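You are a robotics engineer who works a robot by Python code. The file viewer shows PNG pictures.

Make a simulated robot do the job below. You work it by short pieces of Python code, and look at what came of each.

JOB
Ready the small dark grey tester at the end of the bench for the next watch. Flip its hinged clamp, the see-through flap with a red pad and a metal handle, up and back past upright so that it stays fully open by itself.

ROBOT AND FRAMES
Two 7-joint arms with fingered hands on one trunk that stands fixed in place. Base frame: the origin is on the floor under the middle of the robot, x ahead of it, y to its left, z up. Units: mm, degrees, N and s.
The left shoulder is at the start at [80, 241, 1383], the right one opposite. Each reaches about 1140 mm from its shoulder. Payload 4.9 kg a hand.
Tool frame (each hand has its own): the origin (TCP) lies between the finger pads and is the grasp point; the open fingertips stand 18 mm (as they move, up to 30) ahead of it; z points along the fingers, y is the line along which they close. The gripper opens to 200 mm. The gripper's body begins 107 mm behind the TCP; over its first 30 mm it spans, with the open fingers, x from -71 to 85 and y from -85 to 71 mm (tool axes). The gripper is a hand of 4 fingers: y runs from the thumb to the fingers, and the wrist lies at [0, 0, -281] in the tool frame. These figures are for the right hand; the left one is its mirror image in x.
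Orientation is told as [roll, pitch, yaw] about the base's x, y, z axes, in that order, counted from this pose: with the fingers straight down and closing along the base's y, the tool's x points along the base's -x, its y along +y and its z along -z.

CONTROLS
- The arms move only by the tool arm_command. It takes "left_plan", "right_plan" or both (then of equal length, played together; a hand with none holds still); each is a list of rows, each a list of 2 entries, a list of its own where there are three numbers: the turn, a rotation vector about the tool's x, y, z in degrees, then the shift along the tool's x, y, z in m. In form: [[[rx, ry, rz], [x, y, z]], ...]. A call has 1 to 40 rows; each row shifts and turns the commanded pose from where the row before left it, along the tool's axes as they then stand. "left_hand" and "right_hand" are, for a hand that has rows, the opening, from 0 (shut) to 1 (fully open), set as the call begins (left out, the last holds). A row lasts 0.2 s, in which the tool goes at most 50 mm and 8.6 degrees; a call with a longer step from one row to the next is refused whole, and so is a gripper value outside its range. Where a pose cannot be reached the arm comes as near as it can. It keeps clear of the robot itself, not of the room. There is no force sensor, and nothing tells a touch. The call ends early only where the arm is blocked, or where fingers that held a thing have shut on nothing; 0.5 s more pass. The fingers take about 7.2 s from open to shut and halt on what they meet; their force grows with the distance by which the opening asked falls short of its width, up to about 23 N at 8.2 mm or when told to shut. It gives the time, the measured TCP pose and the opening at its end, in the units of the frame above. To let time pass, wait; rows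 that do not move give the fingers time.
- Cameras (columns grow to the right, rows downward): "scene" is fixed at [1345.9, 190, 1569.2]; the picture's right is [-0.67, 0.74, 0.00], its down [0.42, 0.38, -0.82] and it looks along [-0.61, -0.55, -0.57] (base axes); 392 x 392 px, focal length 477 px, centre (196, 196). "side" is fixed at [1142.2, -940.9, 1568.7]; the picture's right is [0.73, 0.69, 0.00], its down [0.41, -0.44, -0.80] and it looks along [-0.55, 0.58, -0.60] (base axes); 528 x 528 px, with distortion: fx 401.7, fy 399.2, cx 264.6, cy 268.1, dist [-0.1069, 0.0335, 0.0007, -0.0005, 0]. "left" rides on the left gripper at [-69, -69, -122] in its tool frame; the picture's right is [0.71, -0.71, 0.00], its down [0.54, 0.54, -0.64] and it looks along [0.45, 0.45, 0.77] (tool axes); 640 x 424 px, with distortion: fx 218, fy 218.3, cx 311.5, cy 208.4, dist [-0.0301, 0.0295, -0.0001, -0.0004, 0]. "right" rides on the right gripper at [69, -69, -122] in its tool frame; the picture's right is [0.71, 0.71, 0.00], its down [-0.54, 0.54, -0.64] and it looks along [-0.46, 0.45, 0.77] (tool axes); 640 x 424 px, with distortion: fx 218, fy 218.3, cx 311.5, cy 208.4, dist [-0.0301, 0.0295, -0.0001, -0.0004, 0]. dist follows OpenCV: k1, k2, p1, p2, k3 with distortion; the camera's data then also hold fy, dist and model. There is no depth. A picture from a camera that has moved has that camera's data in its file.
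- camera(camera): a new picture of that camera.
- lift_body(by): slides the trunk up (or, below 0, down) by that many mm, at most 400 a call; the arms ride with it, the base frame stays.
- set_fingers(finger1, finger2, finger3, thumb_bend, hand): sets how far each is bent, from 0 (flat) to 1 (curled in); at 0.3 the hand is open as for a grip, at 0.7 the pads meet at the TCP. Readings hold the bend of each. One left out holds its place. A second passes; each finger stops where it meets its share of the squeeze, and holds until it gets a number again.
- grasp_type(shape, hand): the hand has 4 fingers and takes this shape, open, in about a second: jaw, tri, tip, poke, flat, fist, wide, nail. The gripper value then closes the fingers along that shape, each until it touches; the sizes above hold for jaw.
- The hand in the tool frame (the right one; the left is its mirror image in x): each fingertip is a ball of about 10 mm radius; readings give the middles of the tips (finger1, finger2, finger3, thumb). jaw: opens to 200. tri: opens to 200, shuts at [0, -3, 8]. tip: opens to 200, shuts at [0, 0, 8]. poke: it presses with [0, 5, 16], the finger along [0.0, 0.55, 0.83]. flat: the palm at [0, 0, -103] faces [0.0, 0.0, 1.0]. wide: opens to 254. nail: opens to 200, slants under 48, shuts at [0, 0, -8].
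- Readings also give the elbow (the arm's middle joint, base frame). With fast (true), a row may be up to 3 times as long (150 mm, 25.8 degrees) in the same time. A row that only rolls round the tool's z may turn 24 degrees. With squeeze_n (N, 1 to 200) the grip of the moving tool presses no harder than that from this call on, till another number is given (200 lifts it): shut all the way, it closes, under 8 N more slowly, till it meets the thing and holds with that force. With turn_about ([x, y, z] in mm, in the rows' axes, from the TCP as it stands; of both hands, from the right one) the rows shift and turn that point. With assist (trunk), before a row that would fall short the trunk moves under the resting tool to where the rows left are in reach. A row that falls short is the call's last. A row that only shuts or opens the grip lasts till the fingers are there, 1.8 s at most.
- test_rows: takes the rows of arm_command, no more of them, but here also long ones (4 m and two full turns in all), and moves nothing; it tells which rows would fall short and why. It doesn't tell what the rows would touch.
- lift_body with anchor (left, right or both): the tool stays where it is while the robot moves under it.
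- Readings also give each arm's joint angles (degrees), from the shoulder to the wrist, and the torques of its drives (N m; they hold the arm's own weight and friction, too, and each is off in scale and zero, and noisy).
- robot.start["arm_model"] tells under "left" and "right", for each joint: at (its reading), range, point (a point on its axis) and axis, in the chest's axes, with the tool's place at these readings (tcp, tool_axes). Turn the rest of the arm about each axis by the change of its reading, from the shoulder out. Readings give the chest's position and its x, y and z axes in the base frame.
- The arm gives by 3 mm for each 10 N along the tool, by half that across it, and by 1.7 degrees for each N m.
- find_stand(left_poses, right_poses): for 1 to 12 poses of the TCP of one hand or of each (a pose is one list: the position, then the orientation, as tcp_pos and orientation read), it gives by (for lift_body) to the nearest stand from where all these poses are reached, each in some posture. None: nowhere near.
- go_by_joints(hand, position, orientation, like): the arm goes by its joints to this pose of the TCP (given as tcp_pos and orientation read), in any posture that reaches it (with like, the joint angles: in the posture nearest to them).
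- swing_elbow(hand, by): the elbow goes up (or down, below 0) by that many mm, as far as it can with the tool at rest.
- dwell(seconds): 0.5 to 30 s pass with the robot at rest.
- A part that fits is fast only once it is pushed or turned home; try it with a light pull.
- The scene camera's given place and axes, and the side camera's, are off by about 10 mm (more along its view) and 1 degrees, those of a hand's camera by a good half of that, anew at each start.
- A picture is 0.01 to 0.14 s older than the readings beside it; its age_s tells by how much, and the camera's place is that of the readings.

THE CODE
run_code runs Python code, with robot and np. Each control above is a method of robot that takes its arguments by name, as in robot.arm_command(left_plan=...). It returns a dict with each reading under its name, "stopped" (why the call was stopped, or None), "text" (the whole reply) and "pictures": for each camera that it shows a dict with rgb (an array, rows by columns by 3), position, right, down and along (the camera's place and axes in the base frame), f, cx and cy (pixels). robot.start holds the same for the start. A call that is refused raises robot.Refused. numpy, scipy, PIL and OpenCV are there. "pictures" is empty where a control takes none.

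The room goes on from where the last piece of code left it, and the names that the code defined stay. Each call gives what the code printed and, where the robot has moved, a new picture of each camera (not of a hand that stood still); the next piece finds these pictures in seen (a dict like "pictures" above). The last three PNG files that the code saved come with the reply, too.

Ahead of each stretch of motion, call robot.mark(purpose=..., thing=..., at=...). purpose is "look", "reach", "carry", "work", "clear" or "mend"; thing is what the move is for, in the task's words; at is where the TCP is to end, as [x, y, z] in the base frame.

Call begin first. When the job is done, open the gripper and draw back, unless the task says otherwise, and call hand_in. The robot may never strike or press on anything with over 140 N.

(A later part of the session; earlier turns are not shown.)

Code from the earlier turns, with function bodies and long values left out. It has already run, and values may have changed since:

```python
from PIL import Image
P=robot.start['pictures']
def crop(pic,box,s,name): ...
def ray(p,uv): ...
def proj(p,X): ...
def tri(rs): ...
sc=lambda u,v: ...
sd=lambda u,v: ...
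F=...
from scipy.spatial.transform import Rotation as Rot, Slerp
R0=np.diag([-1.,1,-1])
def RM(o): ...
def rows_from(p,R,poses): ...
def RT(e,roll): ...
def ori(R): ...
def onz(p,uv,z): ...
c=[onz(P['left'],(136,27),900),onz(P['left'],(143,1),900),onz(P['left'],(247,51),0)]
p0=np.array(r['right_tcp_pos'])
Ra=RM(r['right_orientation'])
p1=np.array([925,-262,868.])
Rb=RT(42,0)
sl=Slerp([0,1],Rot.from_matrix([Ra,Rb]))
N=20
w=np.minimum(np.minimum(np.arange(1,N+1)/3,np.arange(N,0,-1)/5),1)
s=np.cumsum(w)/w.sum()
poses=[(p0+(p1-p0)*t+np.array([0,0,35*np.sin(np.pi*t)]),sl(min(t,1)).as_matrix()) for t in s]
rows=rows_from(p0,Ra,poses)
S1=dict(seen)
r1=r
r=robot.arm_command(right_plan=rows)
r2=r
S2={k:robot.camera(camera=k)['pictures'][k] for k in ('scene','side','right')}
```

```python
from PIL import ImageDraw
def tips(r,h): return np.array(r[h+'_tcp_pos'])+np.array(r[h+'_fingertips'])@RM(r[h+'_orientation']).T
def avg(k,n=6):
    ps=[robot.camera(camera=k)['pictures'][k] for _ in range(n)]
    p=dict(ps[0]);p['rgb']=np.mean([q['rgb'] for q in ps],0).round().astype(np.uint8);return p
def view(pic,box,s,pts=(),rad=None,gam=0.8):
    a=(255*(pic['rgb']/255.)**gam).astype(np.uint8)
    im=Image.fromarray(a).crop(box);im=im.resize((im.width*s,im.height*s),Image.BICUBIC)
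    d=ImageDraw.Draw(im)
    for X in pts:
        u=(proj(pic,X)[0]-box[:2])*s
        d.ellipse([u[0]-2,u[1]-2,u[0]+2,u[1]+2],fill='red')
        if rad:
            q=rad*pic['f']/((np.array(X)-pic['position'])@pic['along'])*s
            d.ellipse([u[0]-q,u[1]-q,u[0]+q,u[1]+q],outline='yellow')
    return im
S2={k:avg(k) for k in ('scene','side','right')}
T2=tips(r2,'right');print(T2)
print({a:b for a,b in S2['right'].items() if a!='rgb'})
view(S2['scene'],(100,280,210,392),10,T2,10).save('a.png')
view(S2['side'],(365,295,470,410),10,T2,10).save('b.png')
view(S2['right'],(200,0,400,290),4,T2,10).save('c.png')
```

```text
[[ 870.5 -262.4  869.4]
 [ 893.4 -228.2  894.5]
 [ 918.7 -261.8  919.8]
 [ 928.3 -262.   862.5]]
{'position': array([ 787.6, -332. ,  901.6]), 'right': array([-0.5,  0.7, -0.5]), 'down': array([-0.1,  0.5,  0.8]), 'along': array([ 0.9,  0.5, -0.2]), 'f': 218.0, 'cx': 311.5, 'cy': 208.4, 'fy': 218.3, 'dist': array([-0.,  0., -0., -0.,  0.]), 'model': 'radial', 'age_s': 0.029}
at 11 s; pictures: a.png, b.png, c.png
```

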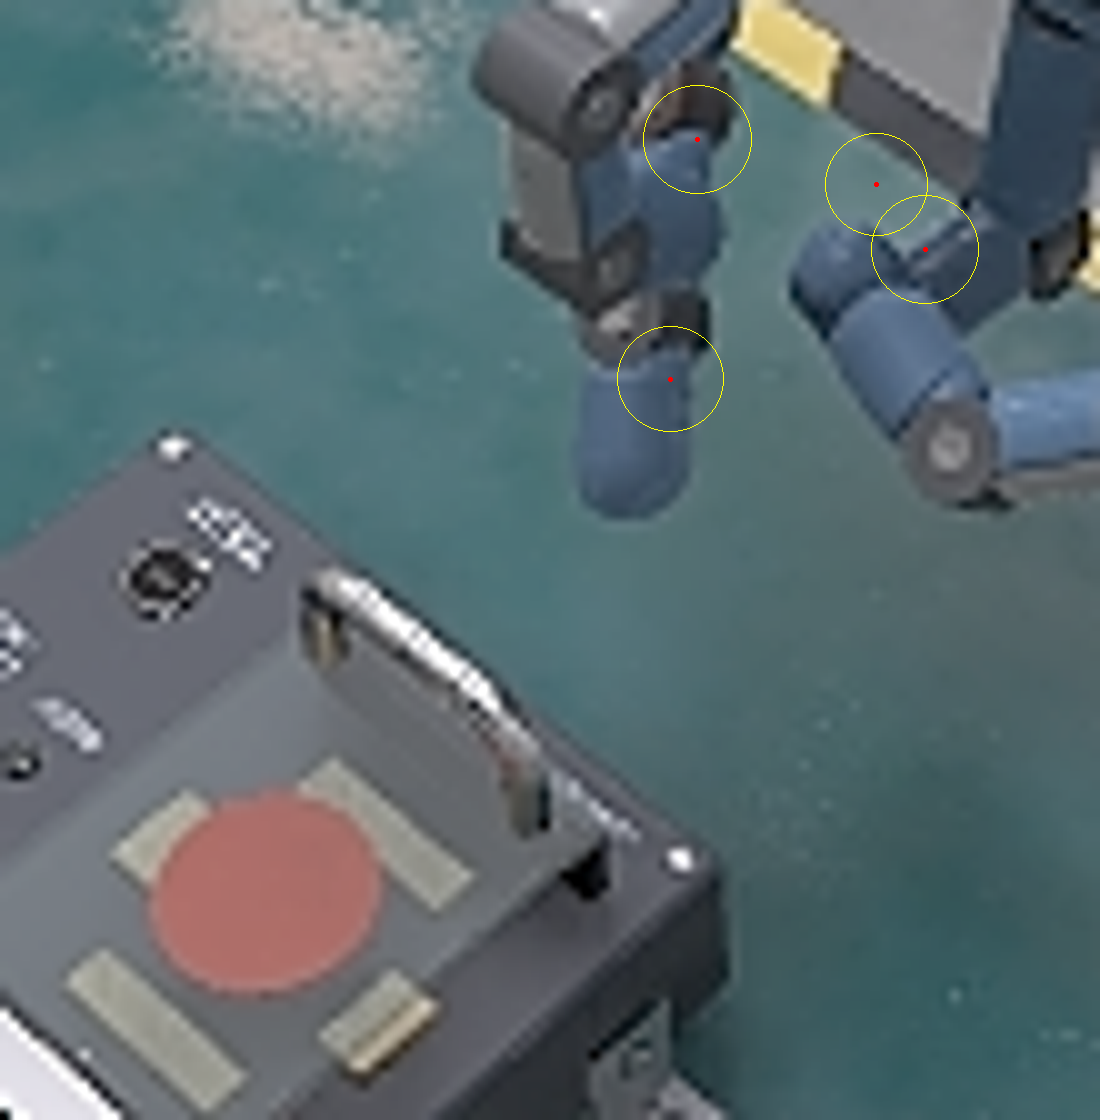

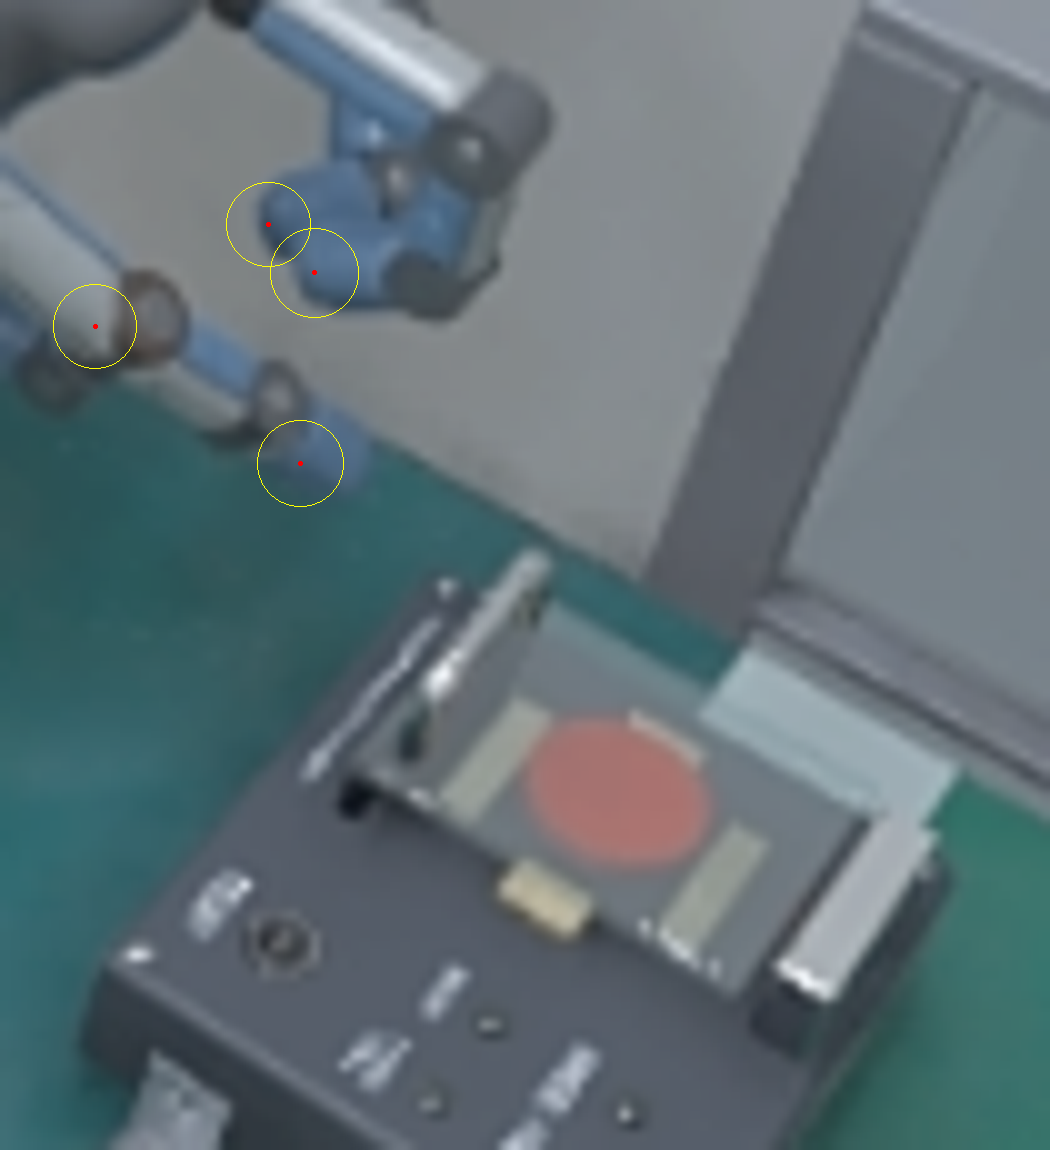

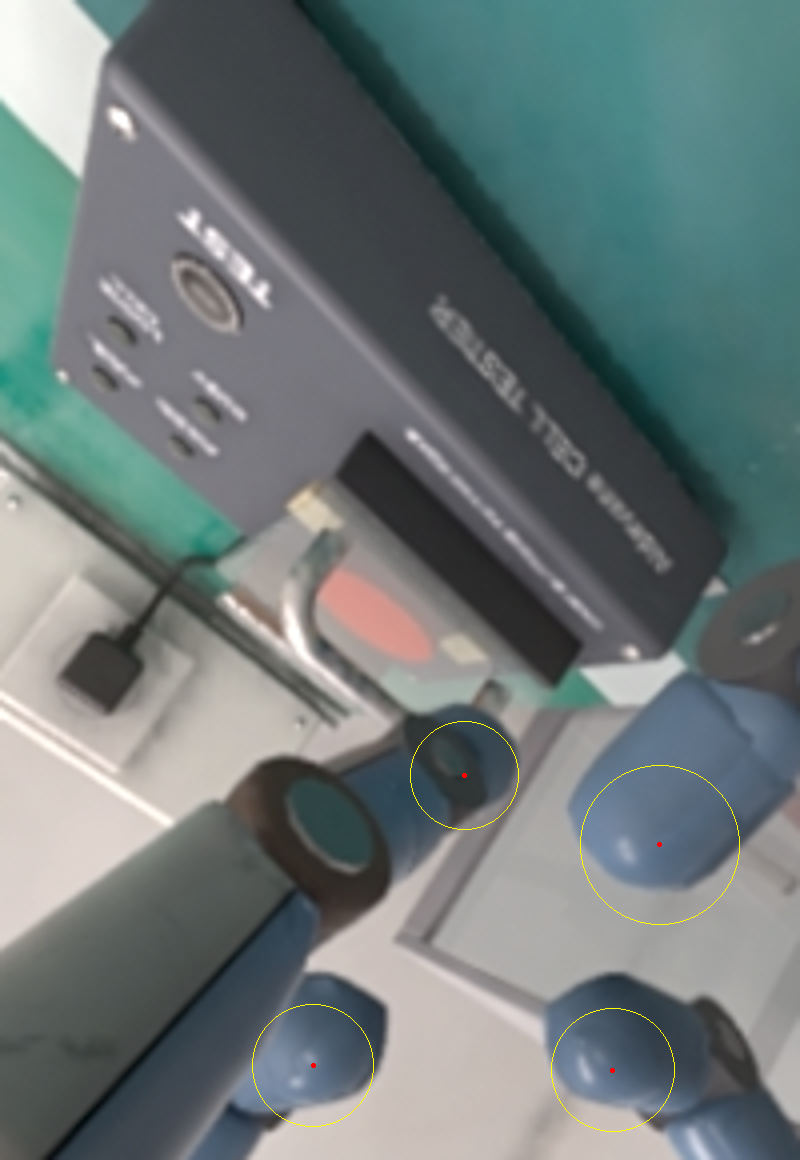

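```python
r0=robot.start
def hcat(ims):
    W=sum(i.width for i in ims);H=max(i.height for i in ims);o=Image.new('RGB',(W,H));x=0
    for i in ims:o.paste(i,(x,0));x+=i.width
    return o
hcat([view(P['side'],(15,170,140,245),6,tips(r0,'right'),10),view(P['side'],(378,140,478,200),6,tips(r0,'left'),10)]).save('a.png')
hcat([view(P['scene'],(165,25,250,75),7,tips(r0,'right'),10),view(P['scene'],(352,215,392,265),7,tips(r0,'left'),10),view(S1['scene'],(325,342,392,392),7,tips(r1,'left'),10)]).save('b.png')
view(P['right'],(100,20,560,300),3,tips(r0,'right'),10).save('c.png')
for nm,p,T in [('side r0',P['side'],tips(r0,'right')),('side l0',P['side'],tips(r0,'left')),('sc r0',P['scene'],tips(r0,'right')),('sc l0',P['scene'],tips(r0,'left')),('sc l1',P['scene'],tips(r1,'left')),('rt',P['right'],tips(r0,'right'))]: print(nm,proj(p,T).tolist())
```

```text
side r0 [[57.50549652752039, 196.3544807343767], [123.18582278713691, 193.96702126497388], [103.34143748722511, 229.61462534638713], [27.401107000779803, 232.22823573915656]]
side l0 [[457.25254243438013, 188.7026238172433], [436.36031006698704, 165.85343389228728], [386.26474670613754, 165.81263813334317], [402.52120817787517, 188.55820483594744]]
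sc r0 [[231.1667703199373, 36.86312080010728], [237.95993741087156, 53.91946878912549], [179.35335963483158, 54.961402646929514], [177.60929147857883, 37.55361515456369]]
sc l0 [[420.9198722770632, 318.3756203716972], [541.4327259992829, 314.1346193579403], [475.2068985019588, 235.90096567507334], [376.7337819270542, 239.46855253866394]]
sc l1 [[370.44782067326634, 444.2801378196188], [464.69881545536305, 440.15561089933203], [421.9215023110911, 358.80292780509046], [341.8136017371414, 362.6535279900252]]
rt [[457.9980524908206, 77.17893667404951], [391.1840494201998, 258.74132520610806], [233.6326656787833, 258.67493956678504], [161.82622873911382, 74.22892861986278]]
at 11 s; pictures: a.png, b.png, c.png
```

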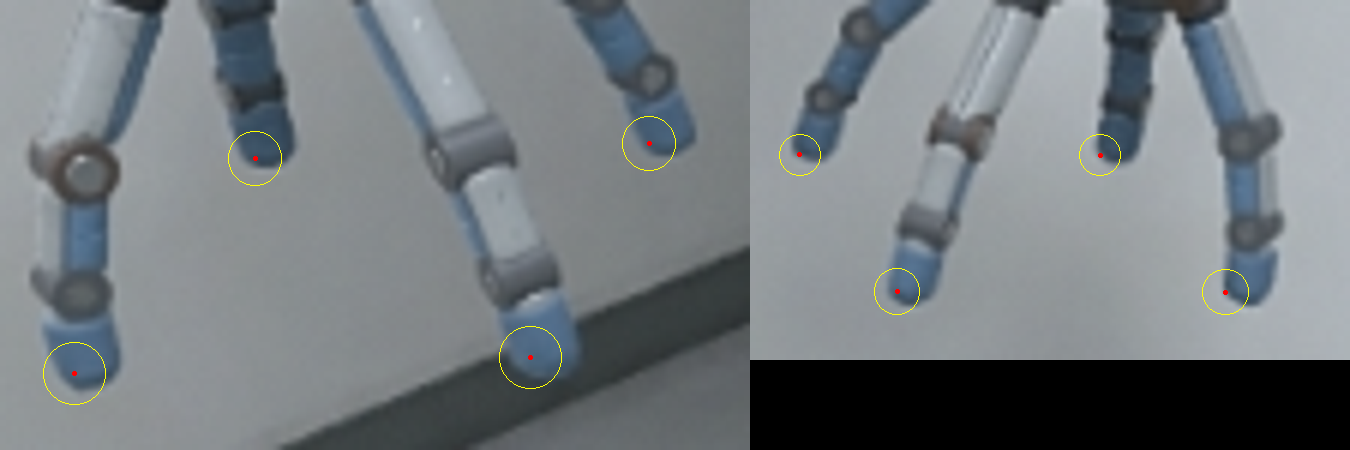

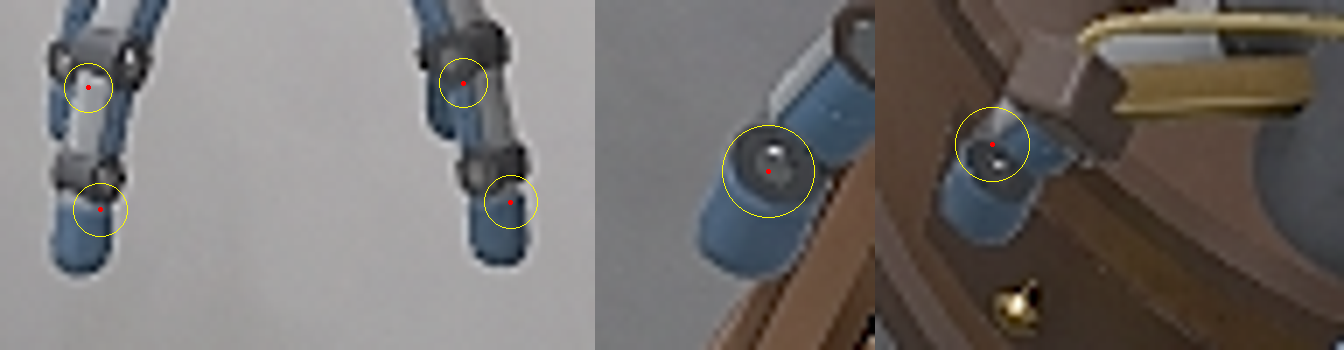

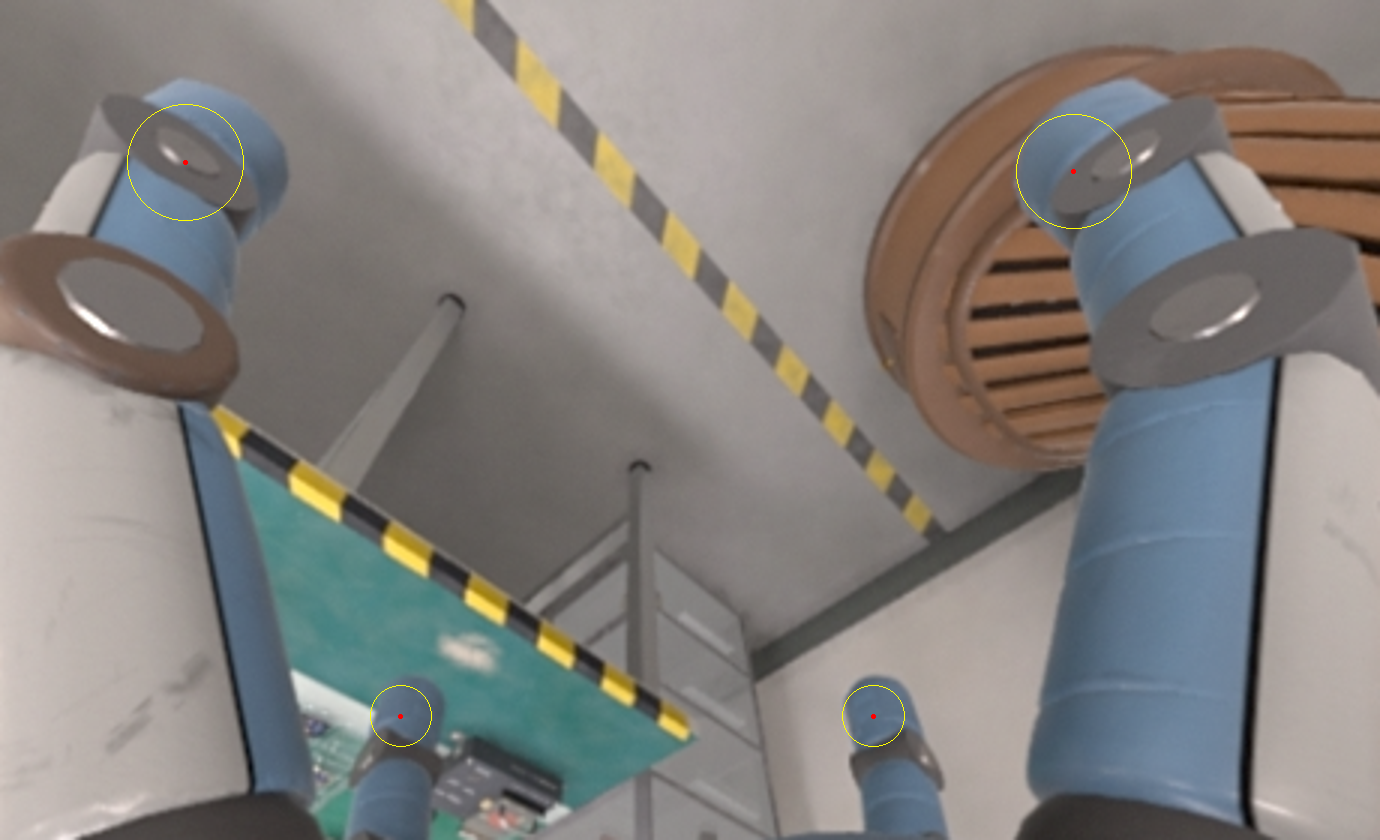

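```python
from scipy.optimize import least_squares
def cr(x0,y0,s,off=0): return lambda u,v:(x0+(u-off)/s,y0+v/s)
a=cr(15,170,6);b=cr(378,140,6,750);c1=cr(165,25,7);c2=cr(352,215,7,595);c3=cr(325,342,7,875)
sc2=cr(100,280,10);sd2=cr(365,295,10);rt2=cr(200,0,4);rt0=cr(100,20,3);rt0b=cr(225,245,9)
TR=tips(r0,'right');TL=tips(r0,'left');TL1=tips(r1,'left')
known=[('side',P['side'],TR[0],a(265,138),.7),('side',P['side'],TR[1],a(666,128),.7),('side',P['side'],TR[2],a(546,346),.7),('side',P['side'],TR[3],a(85,356),.7),
('side',P['side'],TL[0],b(1249,282),.7),('side',P['side'],TL[1],b(1118,144),.7),('side',P['side'],TL[2],b(815,140),.7),('side',P['side'],TL[3],b(913,281),.7),
('scene',P['scene'],TR[1],c1(499,239),.7),('scene',P['scene'],TR[2],c1(80,246),.7),('scene',P['scene'],TL[3],c2(748,230),.9),('scene',P['scene'],TL1[3],c3(984,206),.9),
('scene',P['scene'],T2[3],sc2(632,465),.3),('side',P['side'],T2[3],sd2(327,452),.4),('side',P['side'],T2[2],sd2(341,263),.6),('side',P['side'],T2[1],sd2(300,214),.6),('scene',P['scene'],T2[0],sc2(843,277),.6),('scene',P['scene'],T2[1],sc2(886,338),.7),('scene',P['scene'],T2[2],sc2(664,228),.9),
('right',S2['right'],T2[3],rt2(464,760),1.5),('right',S2['right'],T2[0],rt2(658,803),2),('right',S2['right'],T2[1],rt2(612,1042),2),('right',S2['right'],T2[2],rt2(317,1042),2),
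('right',P['right'],TR[1],rt0(877,709),1),('right',P['right'],TR[2],rt0(409,709),1)]
feat={k:[('scene',P['scene'],sc(*F[k][0]),.35),('side',P['side'],sd(*F[k][1]),.35)] for k in ('A','B','C','red','btn','k1','k2','k3','k4','p1','p2','hinge1','hinge2','fl1')}
for k,uv in dict(A=(121,122),B=(62,376),C=(631,653),red=(375,616),btn=(206,293),k1=(121,333),k2=(207,410),k3=(105,379),k4=(182,446),p1=(333,540),p2=(495,692)).items(): feat[k].append(('right',S2['right'],rt2(*uv),.6))
for k,uv in dict(A=(284,259),red=(383,432)).items(): feat[k].append(('right',P['right'],rt0b(*uv),.6))
feat['corner']=[('scene',P['scene'],(263.5,338),.8),('side',P['side'],(354.5,312),.8),('right',P['right'],rt0b(968,190),.8)]
feat['knob']=[('scene',P['scene'],(2.8,145.2),.8),('side',P['side'],(229,446),.8)]
feat['rest_b1']=[('side',P['side'],sd2(338,810),.6),('right',S2['right'],rt2(369,430),.6)]
feat['rest_b2']=[('scene',P['scene'],sc2(610,885),.6),('right',S2['right'],rt2(583,644),.6)]
feat['flc1']=[('side',P['side'],sd2(350,762),.8),('right',S2['right'],rt2(324,484),1)]
def corr(p,x):
    Rm=np.array([p['right'],p['down'],p['along']]).T
    Rn=Rm@Rot.from_rotvec(x[3:6],degrees=True).as_matrix()
    q=dict(p);q['position']=np.array(p['position'])+Rm@x[:3];q['right'],q['down'],q['along']=Rn.T;return q
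names=list(feat);ci={'scene':0,'side':6,'right':12}
def res(x):
    o=[]
    for c,p,X,uv,sg in known:o+=list((proj(corr(p,x[ci[c]:]),X)[0]-uv)/sg)
    for i,k in enumerate(names):
        for c,p,uv,sg in feat[k]:o+=list((proj(corr(p,x[ci[c]:]),x[18+3*i:21+3*i])[0]-uv)/sg)
    o+=list(x[:18]/np.array([7,7,12,.7,.7,.7]*2+[4,4,5,.4,.4,.4]))
    return np.array(o)
x0=np.concatenate([np.zeros(18)]+[tri([ray(p,uv) for c,p,uv,s_ in feat[k]])[0] for k in names])
sol=least_squares(res,x0,loss='soft_l1');X=sol.x
np.set_printoptions(precision=2)
print(X[:18].reshape(3,6),np.sqrt(np.mean(sol.fun**2)),np.abs(sol.fun).max())
cov=np.sqrt(np.diag(np.linalg.inv(sol.jac.T@sol.jac)))
G={k:X[18+3*i:21+3*i] for i,k in enumerate(names)}
for i,k in enumerate(names):print(k,G[k],cov[18+3*i:21+3*i])
C=lambda k,p:corr(p,X[ci[k]:])
view(S2['right'],(245,100,355,195),11,gam=1).save('a.png')
view(S2['side'],(392,342,468,408),16).save('b.png')
view(S2['scene'],(82,330,168,392),15).save('c.png')
```

```text
[[ 7.91 -9.89  6.65  0.27 -0.09  0.13]
 [-2.77 -1.14  3.95 -0.34 -0.18 -0.23]
 [-0.11  3.7  -5.76  0.37 -0.12  0.02]] 0.5853079700691745 2.503021154434691
A [ 955.58 -372.47  804.71] [0.78 0.73 0.81]
B [1081.38 -372.73  804.58] [0.83 0.82 1.  ]
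C [ 955.72 -226.33  804.83] [0.73 0.7  0.79]
red [1018.57 -268.9   819.44] [0.78 0.73 0.84]
btn [ 978.43 -348.34  804.73] [0.8  0.72 0.84]
k1 [1024.42 -361.54  804.98] [0.85 0.81 1.  ]
k2 [1024.82 -335.52  804.72] [0.79 0.74 0.88]
k3 [1058.64 -361.33  804.6 ] [0.81 0.79 0.96]
k4 [1058.31 -335.37  804.53] [0.82 0.78 0.95]
p1 [ 979.33 -297.08  825.86] [0.89 0.81 0.93]
p2 [ 980.36 -240.71  826.29] [0.86 0.79 0.85]
hinge1 [1081.72 -298.49  828.85] [0.8  0.87 1.12]
hinge2 [1069.63 -298.84  829.63] [0.8  0.87 1.11]
fl1 [1064.55 -305.7   823.27] [0.88 0.97 1.25]
corner [ 749.99 -150.07  759.1 ] [1.81 1.64 2.26]
knob [ 918.18 -776.51 1059.39] [1.92 1.57 2.3 ]
rest_b1 [ 969.51 -306.79  805.17] [1.46 0.77 1.09]
rest_b2 [ 969.01 -232.27  805.18] [1.13 0.89 0.89]
flc1 [ 968.59 -307.79  822.54] [2.   1.01 1.35]
at 11 s; pictures: a.png, b.png, c.png
```

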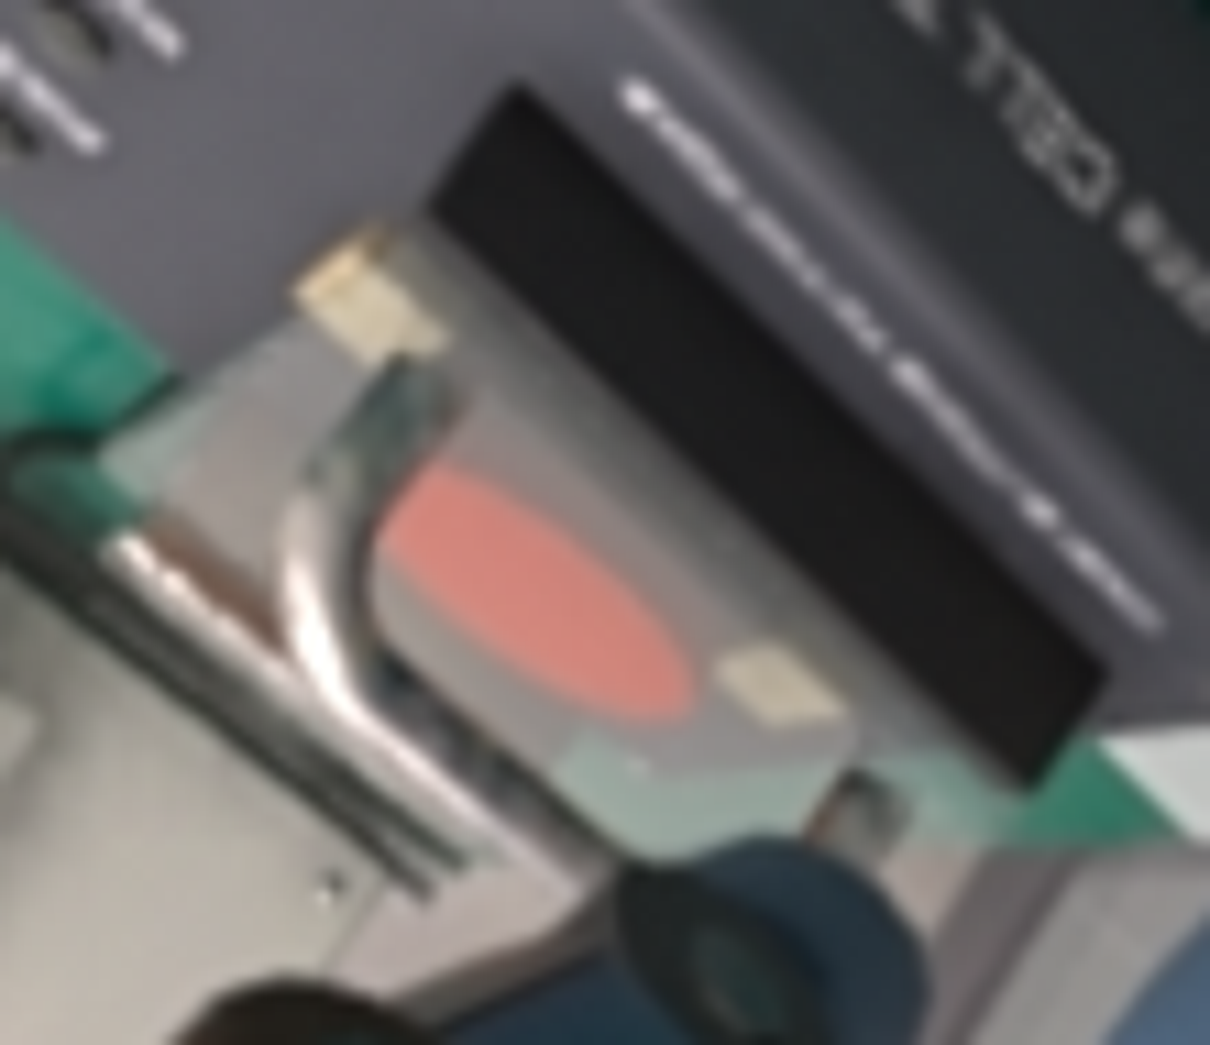

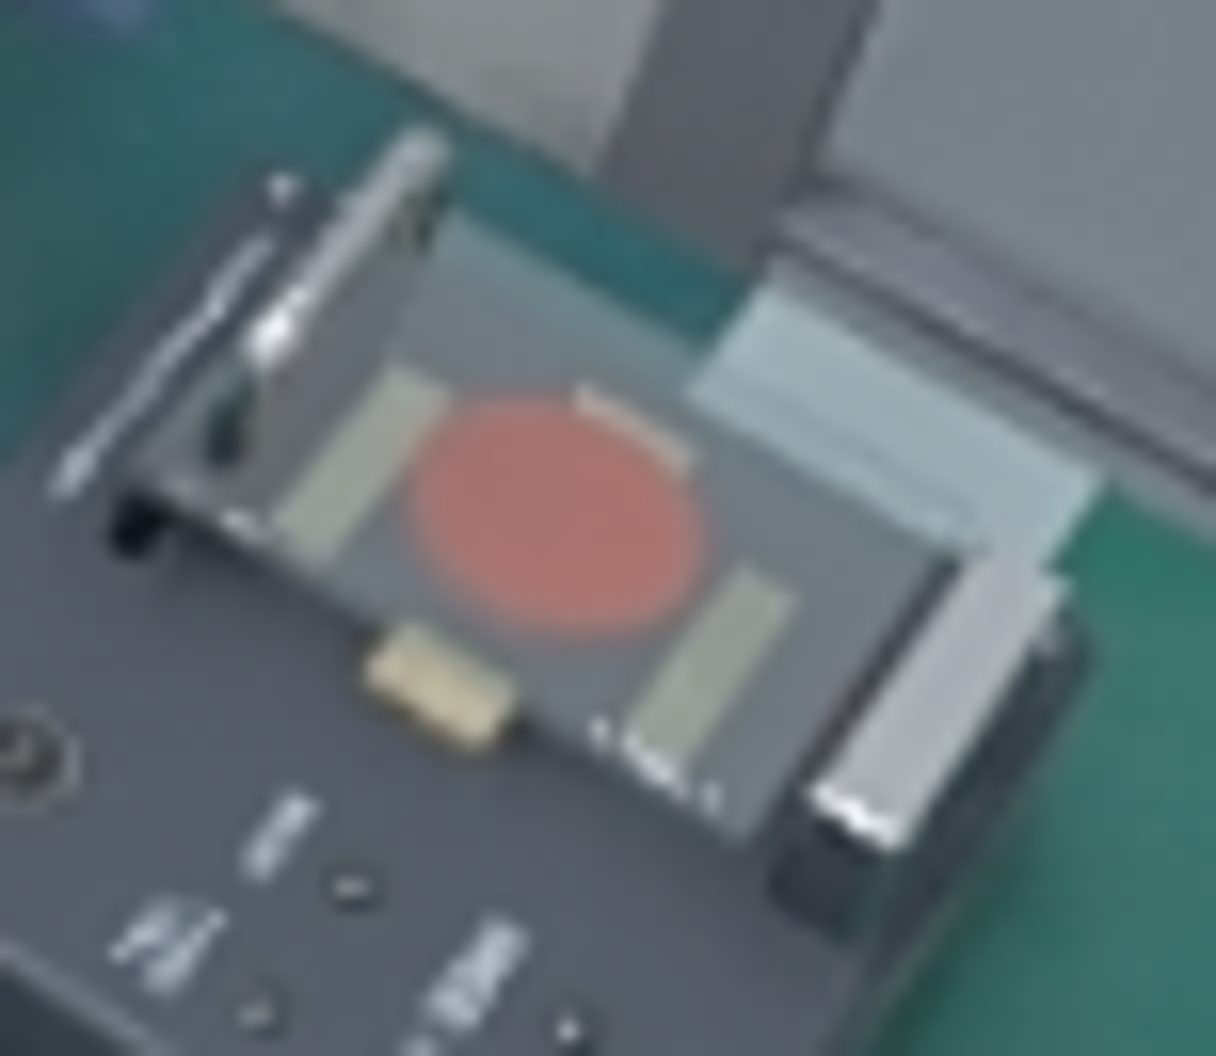

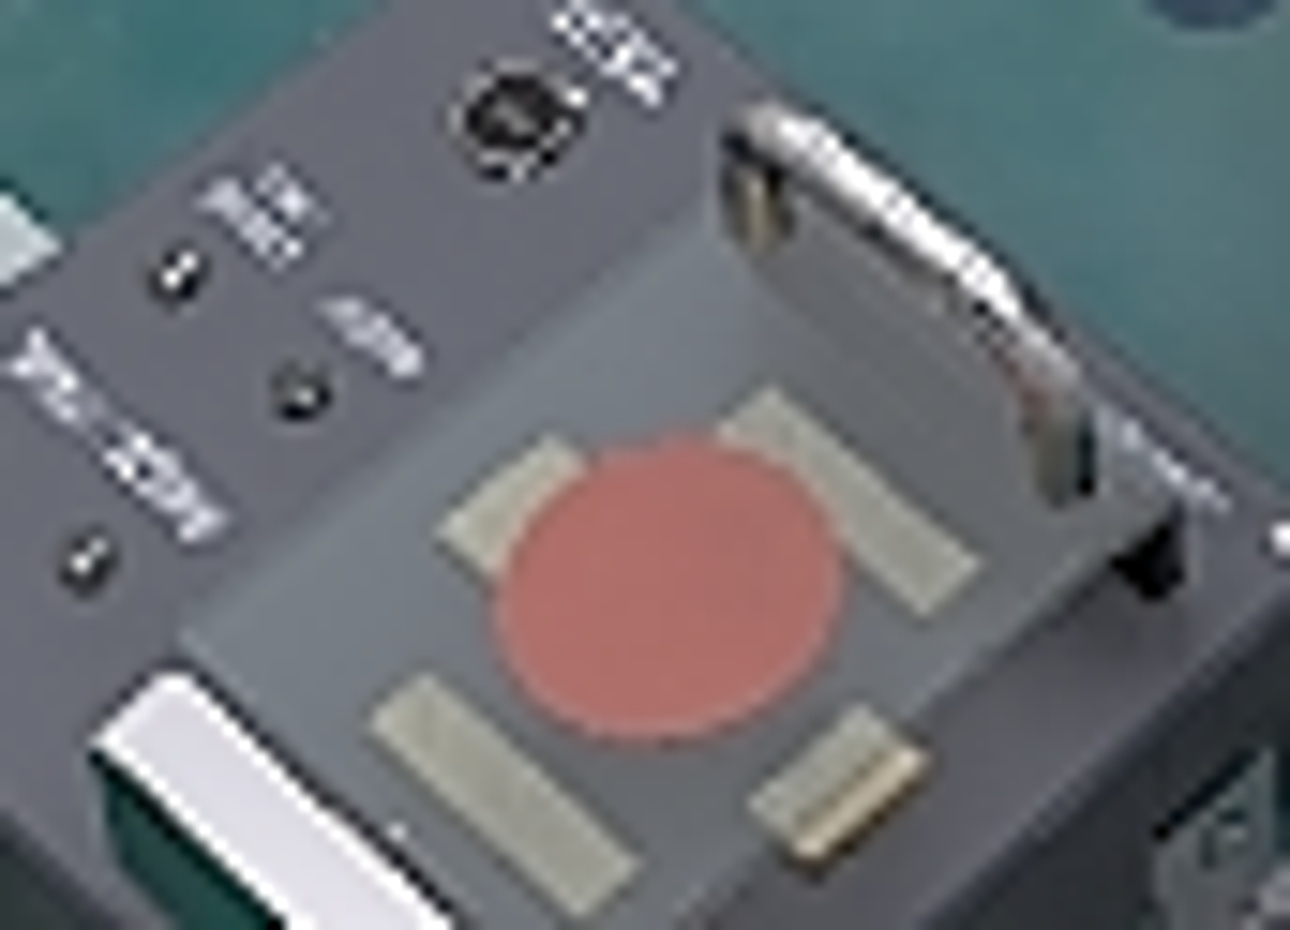

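```python
cs,cd,ch=C('scene',S2['scene']),C('side',S2['side']),C('right',S2['right'])
ra=cr(245,100,11);da=cr(392,342,16);sa=cr(82,330,15)
def onax(p,uv,i,val):
    o,v=ray(p,uv);return o+v*(val-o[i])/v[i]
def tri2(rs):
    A=[];b=[]
    for o,v in rs:
        n=np.array([v[2],-v[0]]);n/=np.linalg.norm(n);A.append(n);b.append(n@o[[0,2]])
    x=np.linalg.lstsq(np.array(A),np.array(b),rcond=None)[0];return x,np.array(A)@x-b
print('bar',tri2([ray(ch,ra(470,775)),ray(cd,da(345,235)),ray(cs,sa(915,238))]))
print('bar edges',onax(ch,ra(500,742),0,978.5),onax(ch,ra(440,808),0,978.5))
print('rest top',onax(ch,ra(428,210),0,969),onax(ch,ra(1030,795),0,969),onax(ch,ra(985,840),0,969))
print('flap corners',onax(cs,sa(180,635),2,824),onax(cs,sa(1183,500),2,822),onax(cd,da(738,843),2,819),onax(cd,da(130,480),2,822))
print('block bottom',onax(cd,da(770,890),2,804),onax(cd,da(850,940),2,804))
def rotH(Pn,th,H):
    Rm=Rot.from_euler('y',th,degrees=True).as_matrix();h=np.array([H[0],0,H[1]]);return (np.array(Pn,float)-h)@Rm.T+h
def model(th,H,bz=848):
    L=[]
    for z in (819,824): L.append([(968.5,-307,z),(1065,-307,z),(1065,-231,z),(968.5,-231,z),(968.5,-307,z)])
    L.append([(979,-297,824),(979,-297,bz-9),(979,-294,bz-3),(979,-288,bz),(979,-250,bz),(979,-244,bz-3),(979,-241,bz-9),(979,-241,824)])
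    L.append([(1018.6+22*np.cos(t),-269+22*np.sin(t),819.4) for t in np.linspace(0,2*np.pi,30)])
    return [rotH(l,th,H) for l in L]
def over(p,box,s,L,pts=(),gam=.8):
    im=view(p,box,s,pts,10,gam);d=ImageDraw.Draw(im)
    for l in L:d.line([tuple(u) for u in (proj(p,l)-box[:2])*s],fill='lime')
    return im
L=model(0,(1070,822))
over(ch,(245,100,355,210),10,L,T2[3:],1).save('a.png');over(cd,(388,332,468,408),14,L,T2[3:]).save('b.png');over(cs,(82,315,175,392),13,L,T2[3:]).save('c.png')
```

```text
bar (array([978.  , 850.32]), array([ 0.08, -0.33,  0.34]))
bar edges [ 978.5  -274.6   846.24] [ 978.5  -275.71  854.25]
rest top [ 969.   -306.85  819.  ] [ 969.   -232.54  819.98] [ 969.   -234.04  826.34]
flap corners [1064.13 -305.43  824.  ] [ 969.   -230.48  822.  ] [1064.15 -303.76  819.  ] [ 969.86 -307.57  822.  ]
block bottom [1069.61 -295.34  804.  ] [1081.81 -295.51  804.  ]
at 11 s; pictures: a.png, b.png, c.png
```

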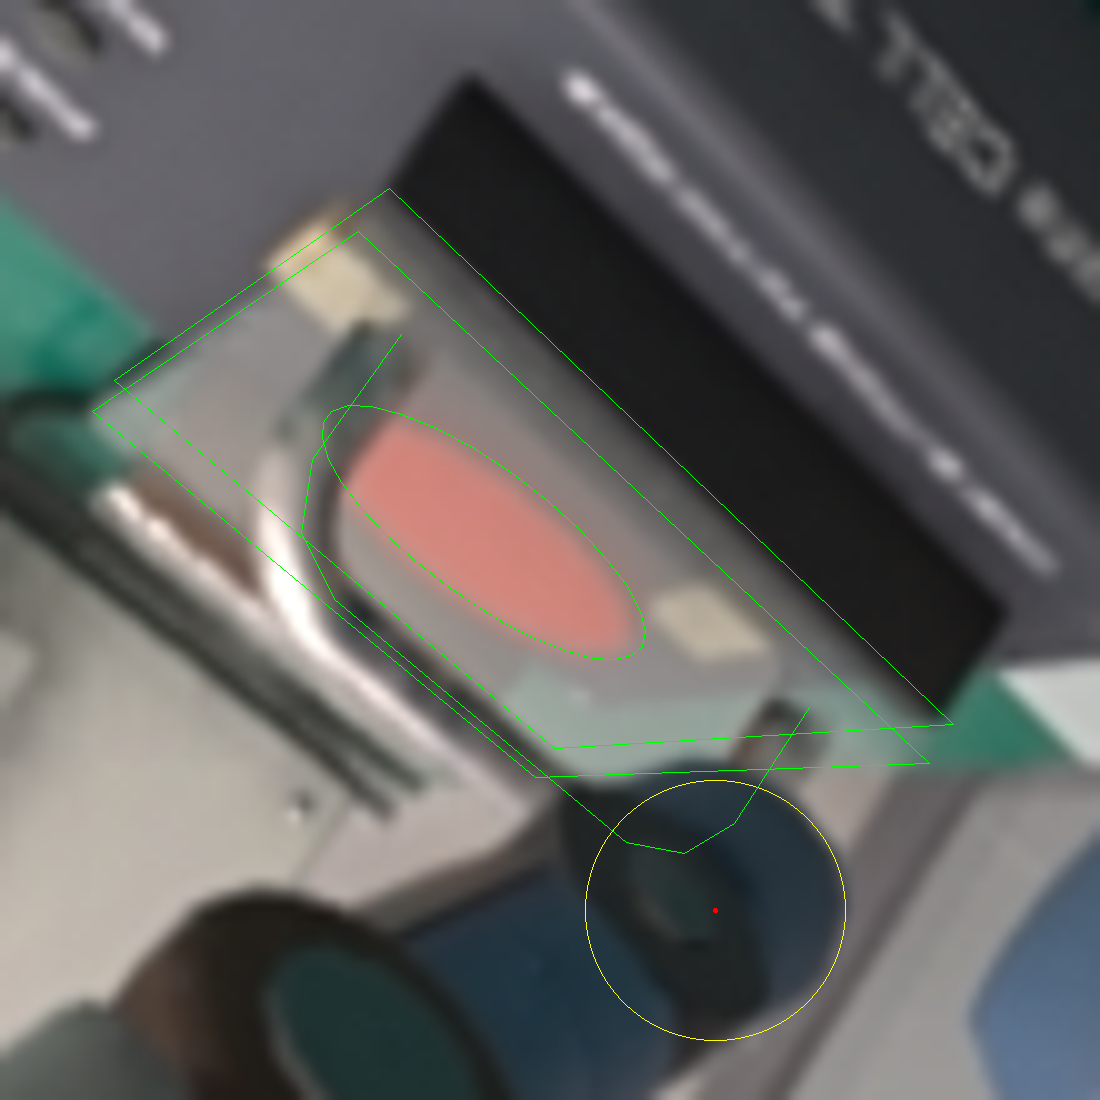

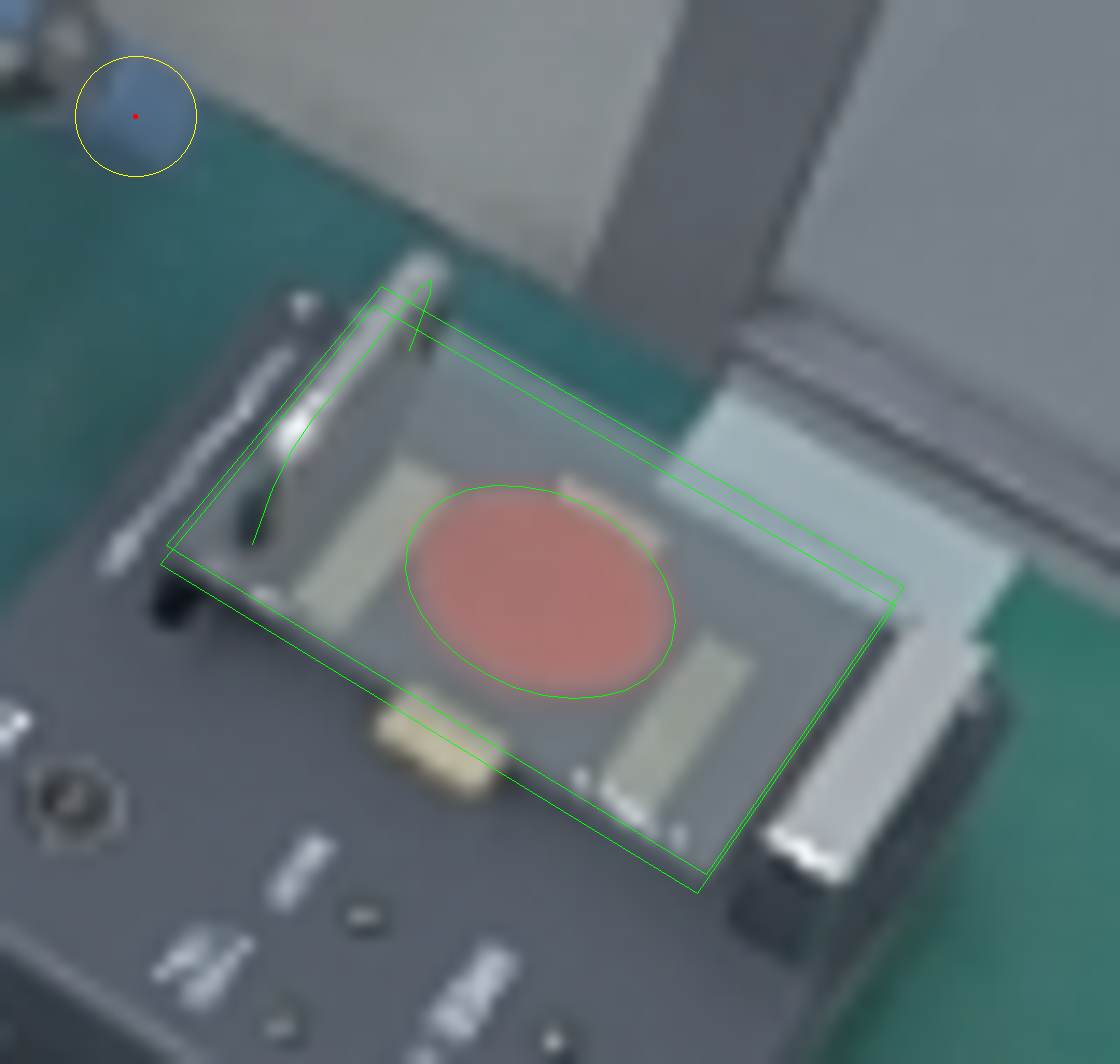

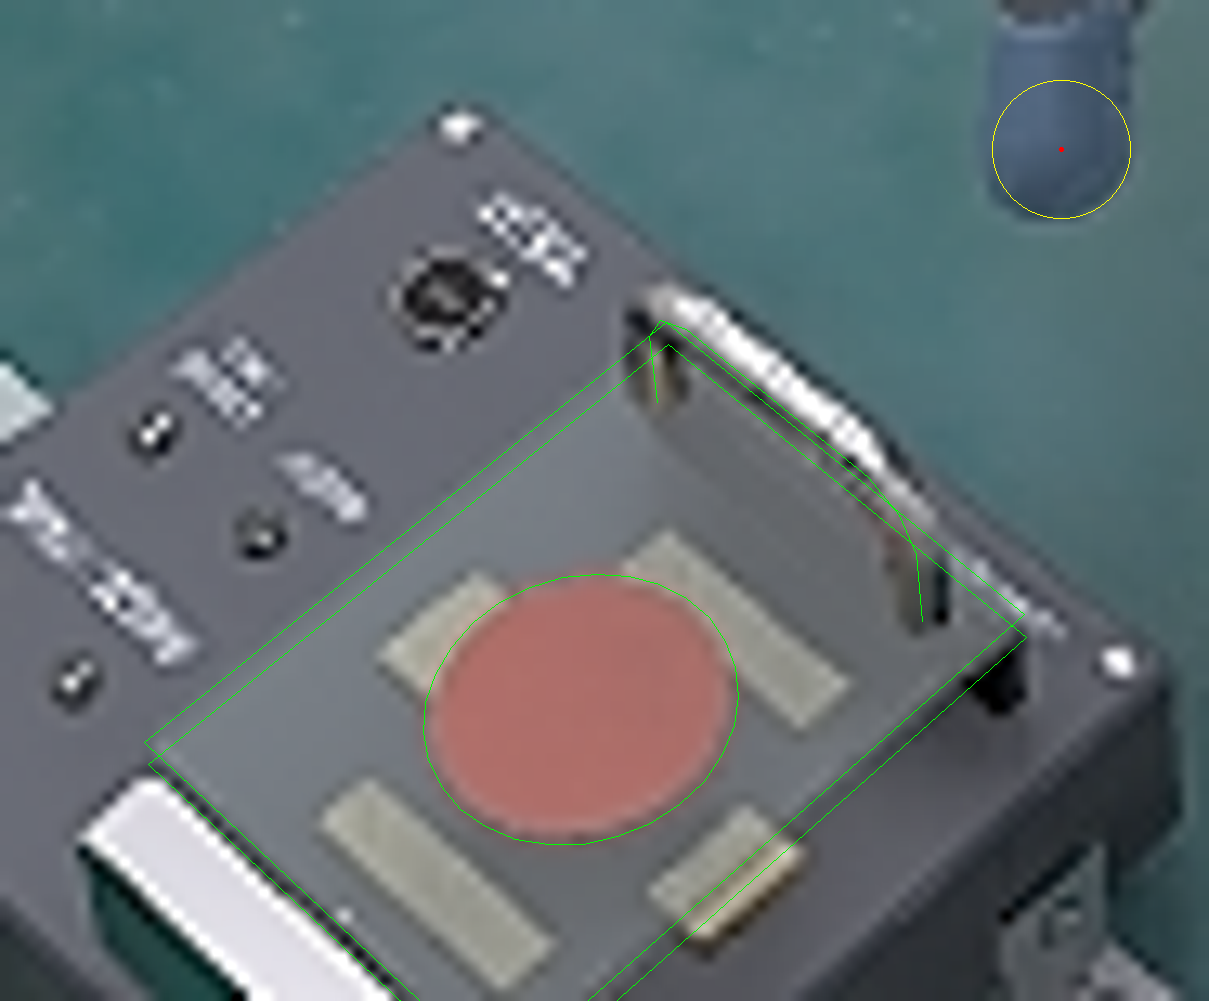

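```python
TIP=np.array([0,0,7.7]);Y=-267.
def pose_at(th,H):
    cx=np.interp(th,[0,55,80,105,125],[970.7,971.5,969.5,967.5,966]);cz=np.interp(th,[0,55,80,105,125],[837.3,838,839.3,841,843])
    R=RT(np.interp(th,[0,20,105,125],[42,42,33,30]),np.interp(th,[0,35,105],[0,0,-65]))
    return rotH([cx,Y,cz],th,H)-R@TIP,R
def cur(r): return np.array(r['right_tcp_pos']),RM(r['right_orientation'])
H=(1073,822.5)
p,R=cur(r);q,Q=pose_at(0,H)
app=[(p+(q-p)*t,Q) for t in (.15,.4,.62,.8,.93,1)]
t=robot.test_rows(right_plan=rows_from(p,R,app+[pose_at(th,H) for th in range(5,126,5)]));print(t['text'])
robot.mark(purpose='reach',thing="the clamp's metal handle",at=q.tolist())
r=robot.arm_command(right_plan=rows_from(p,R,app))
def show(r,th,H,bs=(82,315,175,392),bd=(388,332,468,408)):
    global cs,cd,ch
    print({k:v for k,v in r.items() if k.startswith('right') or k=='stopped'})
    p,R=cur(r);T=[p+R@TIP];print('ball',T[0])
    cs,cd,ch=[C(k,avg(k,4)) for k in ('scene','side','right')]
    L=model(th,H,850.3)
    over(ch,(240,110,400,270),7,L,T,1).save('a.png');over(cd,bd,12,L,T).save('b.png');over(cs,bs,11,L,T).save('c.png')
print(q);show(r,0,H)
```

```text
every row is in reach
right fingertips at the last pose, as now bent (base frame): [[1104.0, -298.0, 911.0], [1096.0, -253.0, 897.0], [1120.0, -235.0, 936.0], [1152.0, -267.0, 901.0]]
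[ 964.98 -267.    842.45]
{'stopped': None, 'right_tcp_pos': [965.7, -268.7, 843.4], 'right_orientation': [0.0, -47.9, -0.1], 'right_finger_gap': 0.1, 'right_shape': 'poke', 'right_bend': [0.75, 0.75, 0.75, 0.8], 'right_fingertips': [[34.5, -0.4, -39.5], [0.5, 33.8, -39.4], [-35.2, 0.3, -37.5], [0.8, 0.1, 8.0]], 'right_joint angles': [-39.2, 94.6, 101.0, 88.7, 129.9, 52.3, 21.8], 'right_joint torques': [2.35, 34.43, -12.75, 2.08, 1.32, -0.23, -0.01], 'right_elbow': [453.4, 11.1, 1109.8], "right joints allow a turn about the tool's z of": [180.0, 0.0]}
ball [ 971.41 -268.71  838.24]
at 12 s; pictures: scene, right, side, a.png, b.png, c.png
```

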